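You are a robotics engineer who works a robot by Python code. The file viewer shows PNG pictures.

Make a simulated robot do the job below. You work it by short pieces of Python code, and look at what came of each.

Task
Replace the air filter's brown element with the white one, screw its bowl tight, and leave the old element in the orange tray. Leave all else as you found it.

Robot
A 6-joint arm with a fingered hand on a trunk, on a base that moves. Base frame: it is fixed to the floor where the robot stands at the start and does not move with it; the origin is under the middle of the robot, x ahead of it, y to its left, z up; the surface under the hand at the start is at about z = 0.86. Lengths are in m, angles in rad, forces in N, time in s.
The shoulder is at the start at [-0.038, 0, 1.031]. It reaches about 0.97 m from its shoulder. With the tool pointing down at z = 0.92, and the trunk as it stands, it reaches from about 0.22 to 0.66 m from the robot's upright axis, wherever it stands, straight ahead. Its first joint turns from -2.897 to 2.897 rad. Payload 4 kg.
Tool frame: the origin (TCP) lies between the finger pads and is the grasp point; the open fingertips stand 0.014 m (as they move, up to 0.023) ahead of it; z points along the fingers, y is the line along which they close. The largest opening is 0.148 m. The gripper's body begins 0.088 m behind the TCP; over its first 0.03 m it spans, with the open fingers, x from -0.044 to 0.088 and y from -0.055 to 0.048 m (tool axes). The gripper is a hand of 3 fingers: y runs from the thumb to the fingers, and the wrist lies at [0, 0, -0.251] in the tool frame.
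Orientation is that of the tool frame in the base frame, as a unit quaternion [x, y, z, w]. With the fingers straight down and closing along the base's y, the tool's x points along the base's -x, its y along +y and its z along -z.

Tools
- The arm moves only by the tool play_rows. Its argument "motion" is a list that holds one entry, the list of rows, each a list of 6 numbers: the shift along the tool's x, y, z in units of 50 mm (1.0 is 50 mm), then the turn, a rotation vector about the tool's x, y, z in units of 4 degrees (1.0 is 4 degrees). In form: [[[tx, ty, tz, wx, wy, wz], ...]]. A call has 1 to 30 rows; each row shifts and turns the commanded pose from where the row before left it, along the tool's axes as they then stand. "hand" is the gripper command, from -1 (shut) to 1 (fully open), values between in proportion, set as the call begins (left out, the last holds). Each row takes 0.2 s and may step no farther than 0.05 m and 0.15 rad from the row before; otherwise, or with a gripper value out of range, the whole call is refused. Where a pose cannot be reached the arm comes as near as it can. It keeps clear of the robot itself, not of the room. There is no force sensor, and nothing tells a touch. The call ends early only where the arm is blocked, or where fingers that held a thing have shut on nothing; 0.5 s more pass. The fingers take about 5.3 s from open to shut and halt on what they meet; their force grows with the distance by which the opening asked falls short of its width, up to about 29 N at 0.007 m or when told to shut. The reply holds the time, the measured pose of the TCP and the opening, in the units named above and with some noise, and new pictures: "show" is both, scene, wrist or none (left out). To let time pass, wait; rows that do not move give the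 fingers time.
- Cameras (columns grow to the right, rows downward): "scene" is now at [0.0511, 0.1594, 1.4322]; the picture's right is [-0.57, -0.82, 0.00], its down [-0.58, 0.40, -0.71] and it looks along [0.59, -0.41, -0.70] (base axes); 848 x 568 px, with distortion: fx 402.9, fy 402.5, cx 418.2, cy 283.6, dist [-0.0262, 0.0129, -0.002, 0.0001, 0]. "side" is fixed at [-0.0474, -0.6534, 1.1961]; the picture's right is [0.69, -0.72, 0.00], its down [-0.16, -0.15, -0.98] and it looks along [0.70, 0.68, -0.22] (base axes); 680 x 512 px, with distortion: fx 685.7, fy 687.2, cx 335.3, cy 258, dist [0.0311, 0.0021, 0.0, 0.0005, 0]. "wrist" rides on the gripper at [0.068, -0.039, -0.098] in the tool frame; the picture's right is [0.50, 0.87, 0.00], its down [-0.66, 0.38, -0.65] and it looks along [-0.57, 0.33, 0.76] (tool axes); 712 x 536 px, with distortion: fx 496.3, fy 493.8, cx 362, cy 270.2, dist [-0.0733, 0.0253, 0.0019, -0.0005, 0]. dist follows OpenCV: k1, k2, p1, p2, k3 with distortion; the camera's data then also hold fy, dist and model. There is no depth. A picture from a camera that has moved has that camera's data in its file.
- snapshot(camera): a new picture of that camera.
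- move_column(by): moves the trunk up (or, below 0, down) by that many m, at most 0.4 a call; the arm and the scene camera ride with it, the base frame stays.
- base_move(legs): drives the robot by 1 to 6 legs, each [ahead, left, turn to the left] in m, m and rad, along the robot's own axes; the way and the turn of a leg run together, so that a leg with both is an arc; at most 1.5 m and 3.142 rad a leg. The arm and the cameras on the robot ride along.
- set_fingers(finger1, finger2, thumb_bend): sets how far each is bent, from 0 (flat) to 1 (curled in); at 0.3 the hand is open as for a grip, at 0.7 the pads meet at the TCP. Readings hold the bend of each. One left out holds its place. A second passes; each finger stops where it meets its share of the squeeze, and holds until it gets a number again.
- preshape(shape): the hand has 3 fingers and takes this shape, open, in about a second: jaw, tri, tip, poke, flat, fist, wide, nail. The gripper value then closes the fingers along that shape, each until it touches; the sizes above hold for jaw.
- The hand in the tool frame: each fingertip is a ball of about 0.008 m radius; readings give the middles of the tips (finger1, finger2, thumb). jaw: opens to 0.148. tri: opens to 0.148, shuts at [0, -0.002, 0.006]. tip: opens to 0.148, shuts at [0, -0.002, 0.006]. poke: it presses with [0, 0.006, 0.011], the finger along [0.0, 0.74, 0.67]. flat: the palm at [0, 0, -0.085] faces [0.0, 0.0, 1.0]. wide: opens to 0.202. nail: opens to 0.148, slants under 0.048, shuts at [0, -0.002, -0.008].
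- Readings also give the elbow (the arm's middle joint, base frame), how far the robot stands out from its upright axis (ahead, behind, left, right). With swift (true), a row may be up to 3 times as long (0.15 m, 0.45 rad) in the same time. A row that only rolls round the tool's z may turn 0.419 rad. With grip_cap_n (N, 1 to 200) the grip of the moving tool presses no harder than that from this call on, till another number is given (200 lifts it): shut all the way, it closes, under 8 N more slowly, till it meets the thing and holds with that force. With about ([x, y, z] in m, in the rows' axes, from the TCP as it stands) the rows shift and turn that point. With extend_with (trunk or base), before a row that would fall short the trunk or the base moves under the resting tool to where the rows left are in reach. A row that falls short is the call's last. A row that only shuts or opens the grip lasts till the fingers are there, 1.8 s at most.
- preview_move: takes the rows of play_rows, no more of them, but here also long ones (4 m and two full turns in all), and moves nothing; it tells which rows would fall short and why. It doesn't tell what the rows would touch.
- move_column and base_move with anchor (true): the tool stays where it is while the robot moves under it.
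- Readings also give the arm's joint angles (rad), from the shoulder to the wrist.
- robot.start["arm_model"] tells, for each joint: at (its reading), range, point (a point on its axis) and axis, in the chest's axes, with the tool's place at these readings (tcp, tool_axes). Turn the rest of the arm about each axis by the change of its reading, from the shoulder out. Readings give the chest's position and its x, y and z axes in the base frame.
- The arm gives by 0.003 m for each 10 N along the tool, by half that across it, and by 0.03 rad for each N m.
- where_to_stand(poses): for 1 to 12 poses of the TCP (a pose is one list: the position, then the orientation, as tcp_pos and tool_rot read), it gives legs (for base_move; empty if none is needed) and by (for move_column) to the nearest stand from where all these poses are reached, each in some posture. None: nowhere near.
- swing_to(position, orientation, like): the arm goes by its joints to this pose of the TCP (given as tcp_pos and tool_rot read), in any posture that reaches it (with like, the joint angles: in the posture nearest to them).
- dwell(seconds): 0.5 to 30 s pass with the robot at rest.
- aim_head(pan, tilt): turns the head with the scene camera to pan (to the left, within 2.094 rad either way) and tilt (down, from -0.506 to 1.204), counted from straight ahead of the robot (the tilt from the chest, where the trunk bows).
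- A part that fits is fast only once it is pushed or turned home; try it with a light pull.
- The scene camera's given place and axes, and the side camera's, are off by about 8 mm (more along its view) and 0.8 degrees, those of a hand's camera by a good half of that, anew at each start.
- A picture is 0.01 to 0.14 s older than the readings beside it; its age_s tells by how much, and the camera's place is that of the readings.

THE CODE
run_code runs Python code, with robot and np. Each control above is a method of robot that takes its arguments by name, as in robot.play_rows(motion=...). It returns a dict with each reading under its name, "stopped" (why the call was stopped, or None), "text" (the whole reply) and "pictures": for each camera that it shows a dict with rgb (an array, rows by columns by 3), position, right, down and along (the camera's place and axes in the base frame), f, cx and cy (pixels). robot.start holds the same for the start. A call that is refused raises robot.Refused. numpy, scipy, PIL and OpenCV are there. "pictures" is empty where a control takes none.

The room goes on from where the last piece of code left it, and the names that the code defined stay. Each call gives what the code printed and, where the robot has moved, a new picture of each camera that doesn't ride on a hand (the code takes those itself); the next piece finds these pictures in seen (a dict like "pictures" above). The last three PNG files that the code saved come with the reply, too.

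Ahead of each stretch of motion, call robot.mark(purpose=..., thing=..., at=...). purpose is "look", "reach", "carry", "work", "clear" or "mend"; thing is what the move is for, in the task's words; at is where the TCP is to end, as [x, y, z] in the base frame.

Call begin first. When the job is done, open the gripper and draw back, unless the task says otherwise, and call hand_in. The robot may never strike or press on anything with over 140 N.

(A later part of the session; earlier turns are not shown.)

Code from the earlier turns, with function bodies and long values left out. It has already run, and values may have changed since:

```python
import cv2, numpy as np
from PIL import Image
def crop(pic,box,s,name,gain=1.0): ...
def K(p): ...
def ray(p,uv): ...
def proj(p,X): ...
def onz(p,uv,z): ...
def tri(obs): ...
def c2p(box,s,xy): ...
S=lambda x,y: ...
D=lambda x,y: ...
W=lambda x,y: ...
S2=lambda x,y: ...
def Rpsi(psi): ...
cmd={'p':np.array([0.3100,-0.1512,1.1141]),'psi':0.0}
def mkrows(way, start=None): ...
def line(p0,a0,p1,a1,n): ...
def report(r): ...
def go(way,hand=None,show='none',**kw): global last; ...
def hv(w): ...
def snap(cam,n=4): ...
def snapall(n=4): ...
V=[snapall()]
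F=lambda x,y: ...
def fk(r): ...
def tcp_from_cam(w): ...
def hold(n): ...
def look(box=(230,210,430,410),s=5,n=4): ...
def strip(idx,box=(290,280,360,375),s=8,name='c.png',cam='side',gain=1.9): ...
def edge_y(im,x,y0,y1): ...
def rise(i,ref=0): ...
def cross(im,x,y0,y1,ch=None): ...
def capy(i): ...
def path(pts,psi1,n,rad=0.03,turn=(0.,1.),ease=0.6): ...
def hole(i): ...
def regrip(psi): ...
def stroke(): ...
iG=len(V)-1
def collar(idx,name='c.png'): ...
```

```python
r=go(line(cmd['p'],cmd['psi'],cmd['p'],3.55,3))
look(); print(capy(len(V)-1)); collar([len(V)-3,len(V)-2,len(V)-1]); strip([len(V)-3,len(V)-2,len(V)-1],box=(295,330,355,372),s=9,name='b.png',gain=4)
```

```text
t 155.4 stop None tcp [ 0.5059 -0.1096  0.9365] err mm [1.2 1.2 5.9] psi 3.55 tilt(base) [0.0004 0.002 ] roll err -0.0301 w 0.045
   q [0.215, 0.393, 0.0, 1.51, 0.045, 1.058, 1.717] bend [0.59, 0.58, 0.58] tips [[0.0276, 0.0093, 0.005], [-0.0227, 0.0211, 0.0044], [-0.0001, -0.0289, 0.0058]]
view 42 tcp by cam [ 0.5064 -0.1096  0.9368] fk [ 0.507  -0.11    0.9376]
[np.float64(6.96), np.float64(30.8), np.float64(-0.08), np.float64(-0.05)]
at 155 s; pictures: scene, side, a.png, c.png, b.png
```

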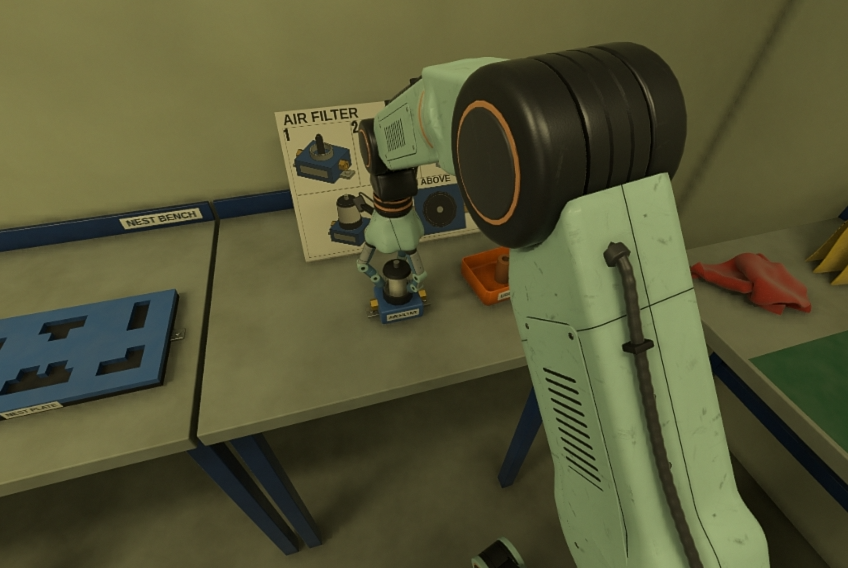

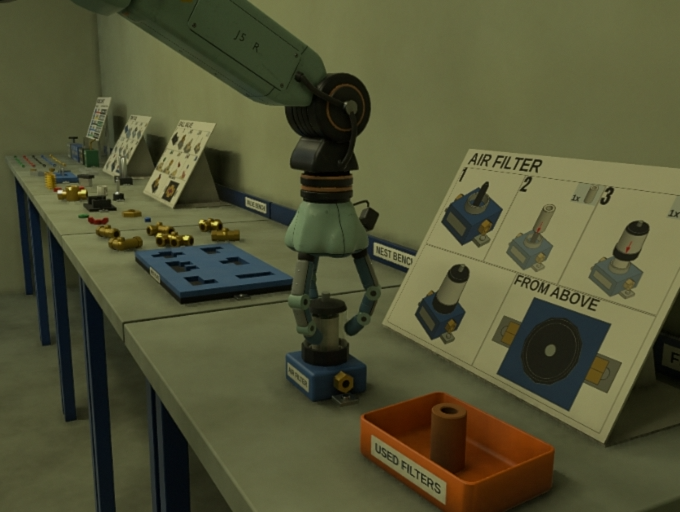

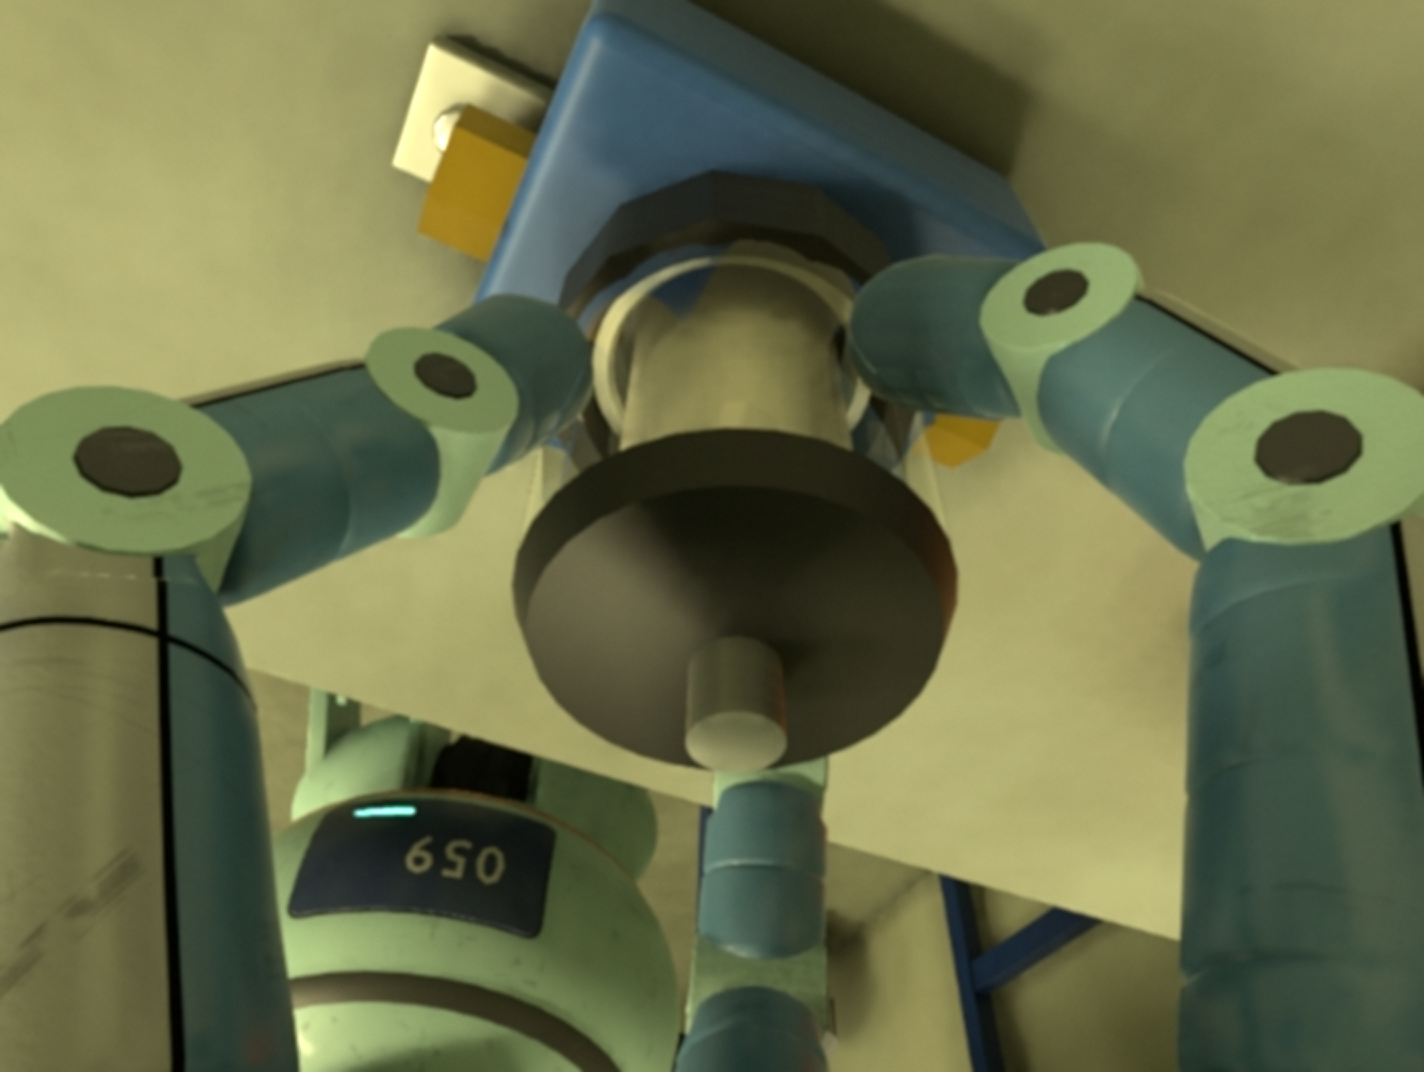

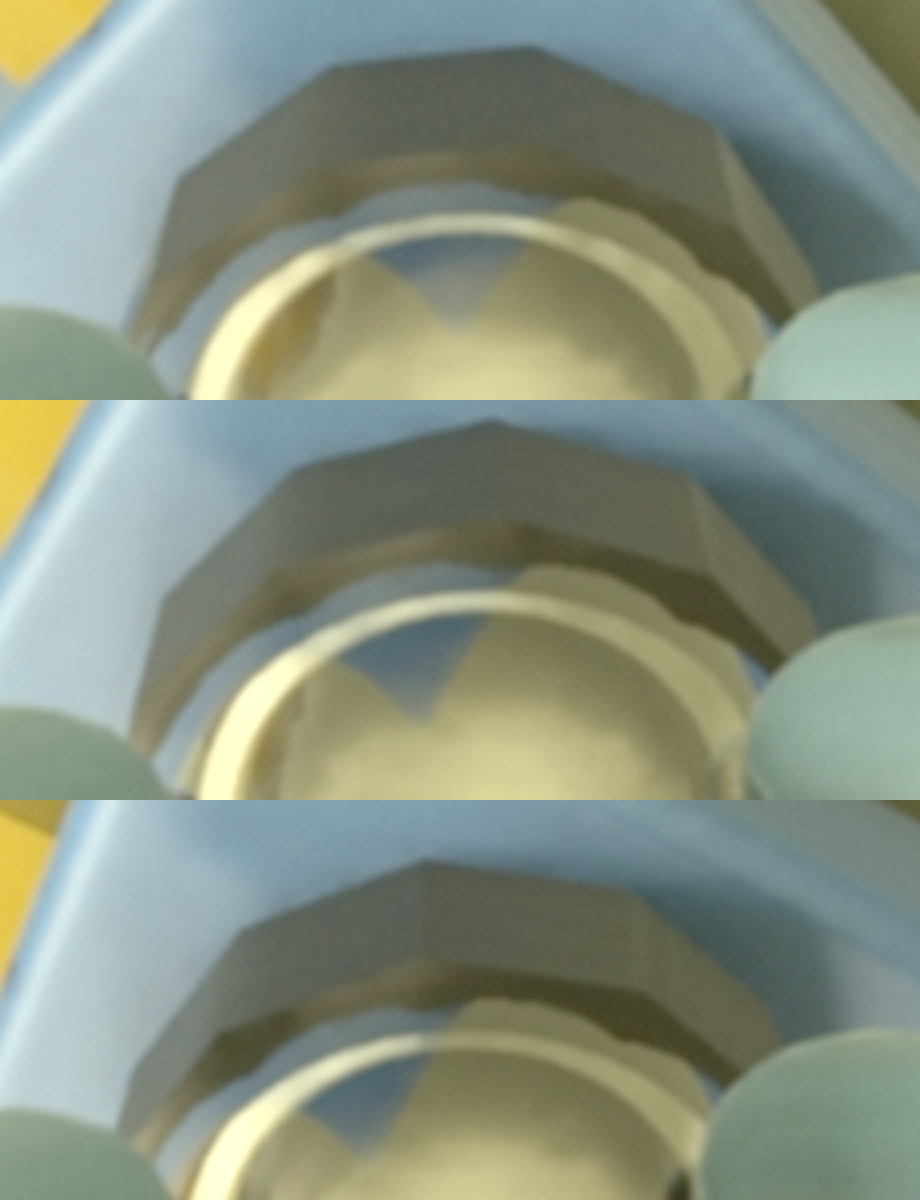

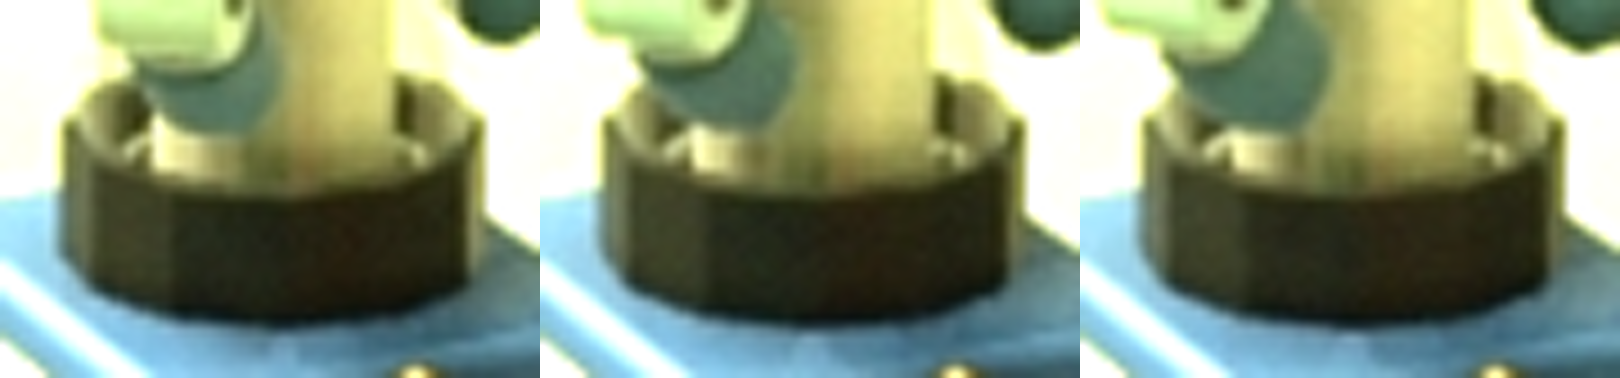

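```python
robot.mark(purpose='clear',thing="air filter's bowl",at=[0.43,-0.12,1.09])
r=go(hold(1),hand=hv(0.07))
x,y,_=cmd['p']
r=go(path([[x,y,1.04],[0.43,-0.12,1.085]],cmd['psi'],12,rad=0.035),hand=1)
look(box=(230,250,570,512),s=4); strip([0,len(V)-1],box=(280,280,375,410),s=7); print(capy(len(V)-1))
crop(V[-1]['scene'],(250,80,570,380),4,'a.png',1.5)
```

```text
t 157.1 stop None tcp [ 0.5055 -0.1106  0.9371] err mm [0.8 0.2 6.5] psi 3.55 tilt(base) [0. 0.] roll err 0.0044 w 0.0701
   q [0.215, 0.393, 0.0, 1.513, 0.044, 1.054, 1.751] bend [0.51, 0.51, 0.51] tips [[0.0389, 0.0212, 0.0066], [-0.0369, 0.0215, 0.0062], [0.0003, -0.0437, 0.0058]]
t 159.9 stop None tcp [ 0.4307 -0.1178  1.0901] err mm [0.7 2.2 5.1] psi 3.55 tilt(base) [-0.0004 -0.002 ] roll err 0.0044 w 0.1469
   q [0.286, 0.094, 0.0, 1.524, 0.052, 1.344, 1.691] bend [0.29, 0.3, 0.31] tips [[0.0719, 0.0414, 0.0054], [-0.0713, 0.0415, 0.0061], [0.0001, -0.082, 0.0046]]
view 43 tcp by cam [ 0.4304 -0.1187  1.0912] fk [ 0.4312 -0.1186  1.0908]
[np.float64(-0.13), np.float64(0.07), np.float64(-0.02), np.float64(-0.01)]
at 160 s; pictures: scene, side, b.png, c.png, a.png
```

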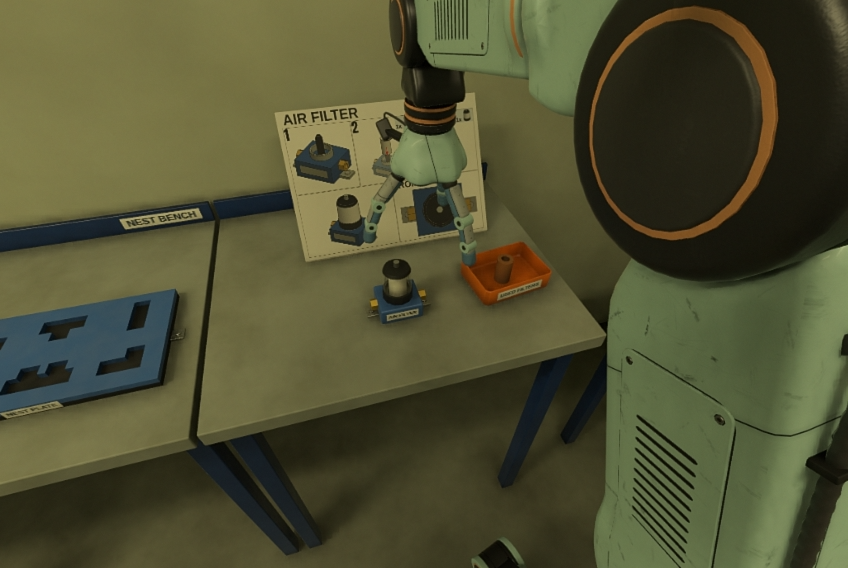

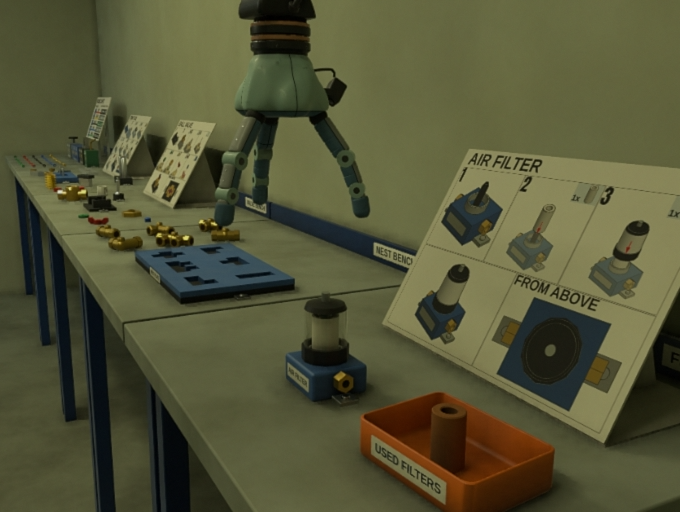

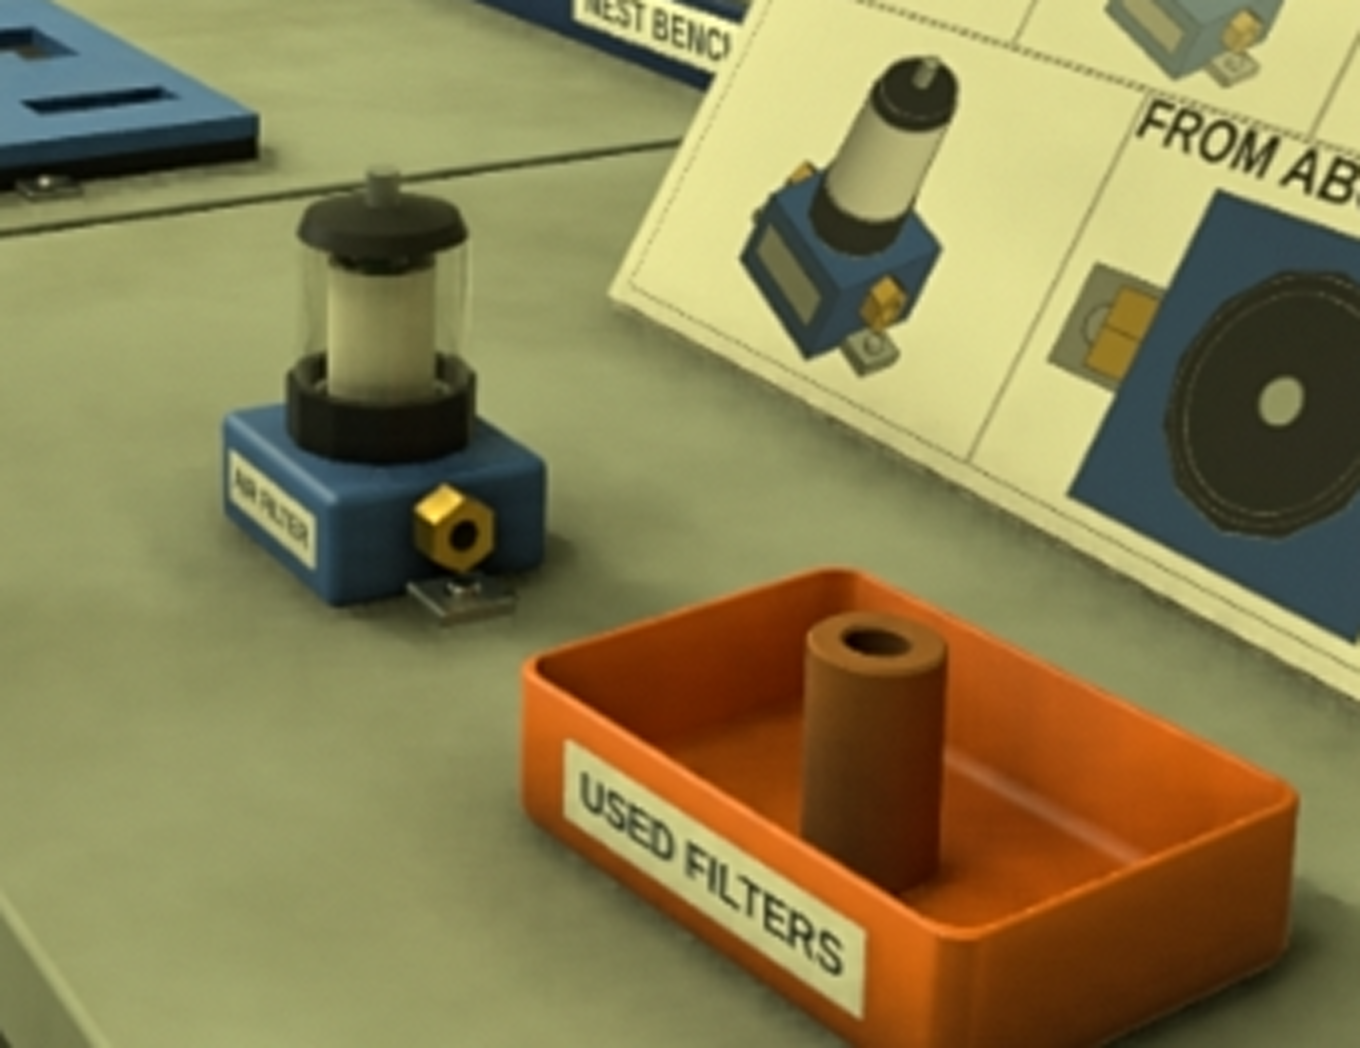

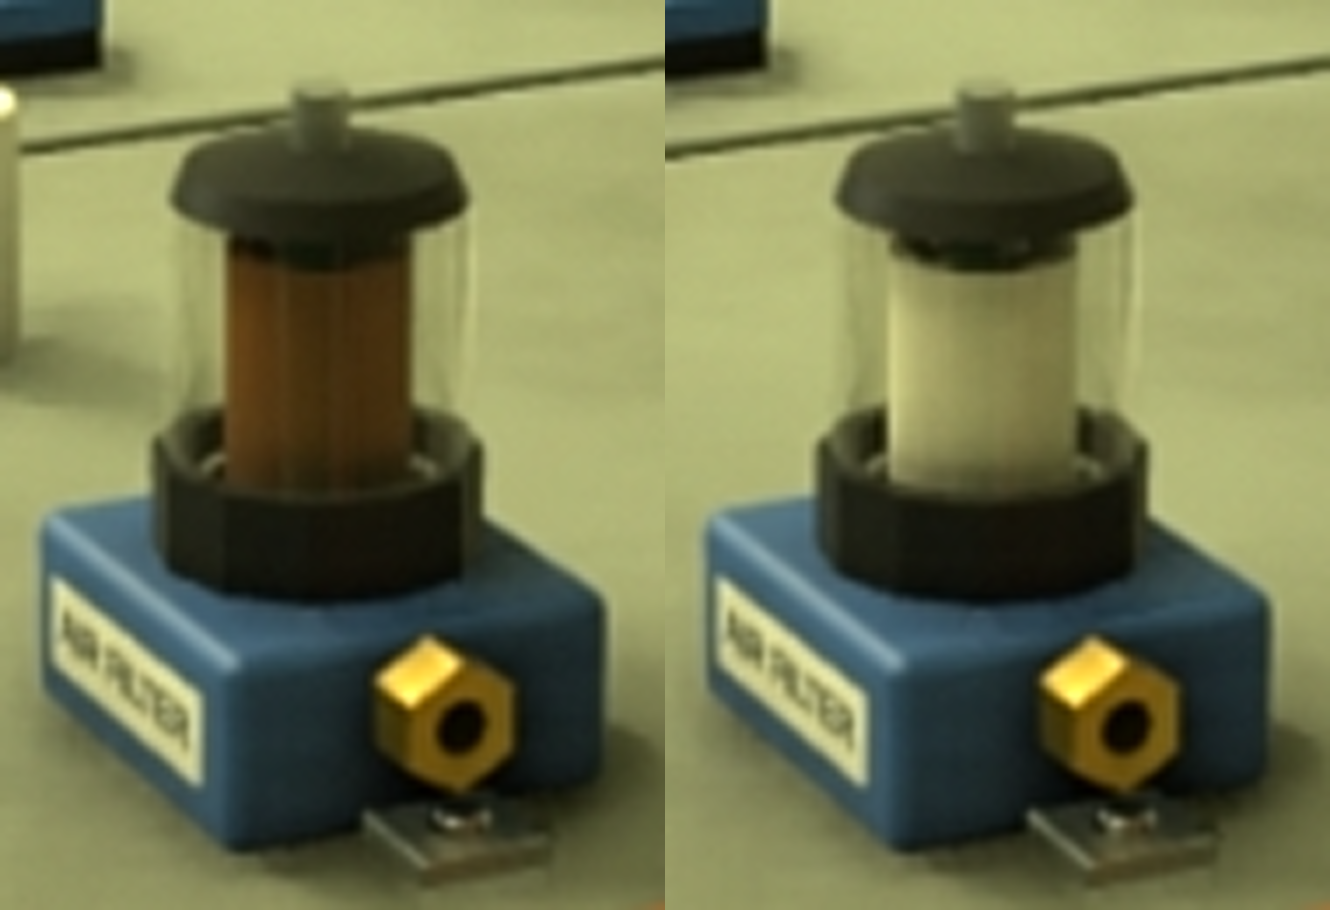

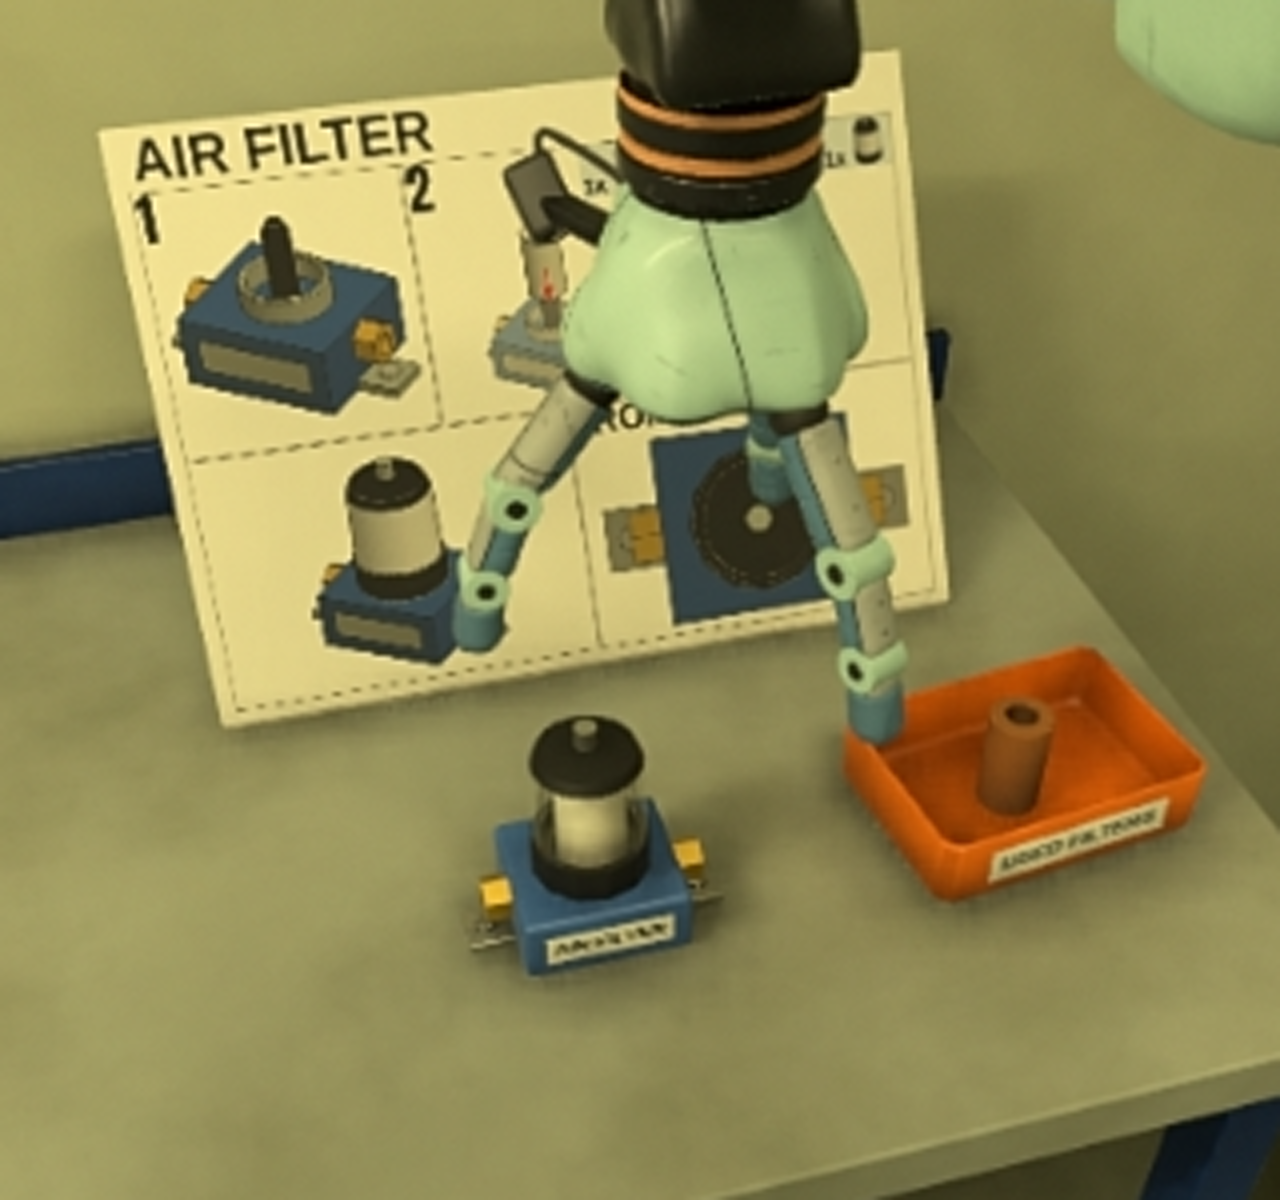

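Request:
hand_in()

```text
Handed in.
```

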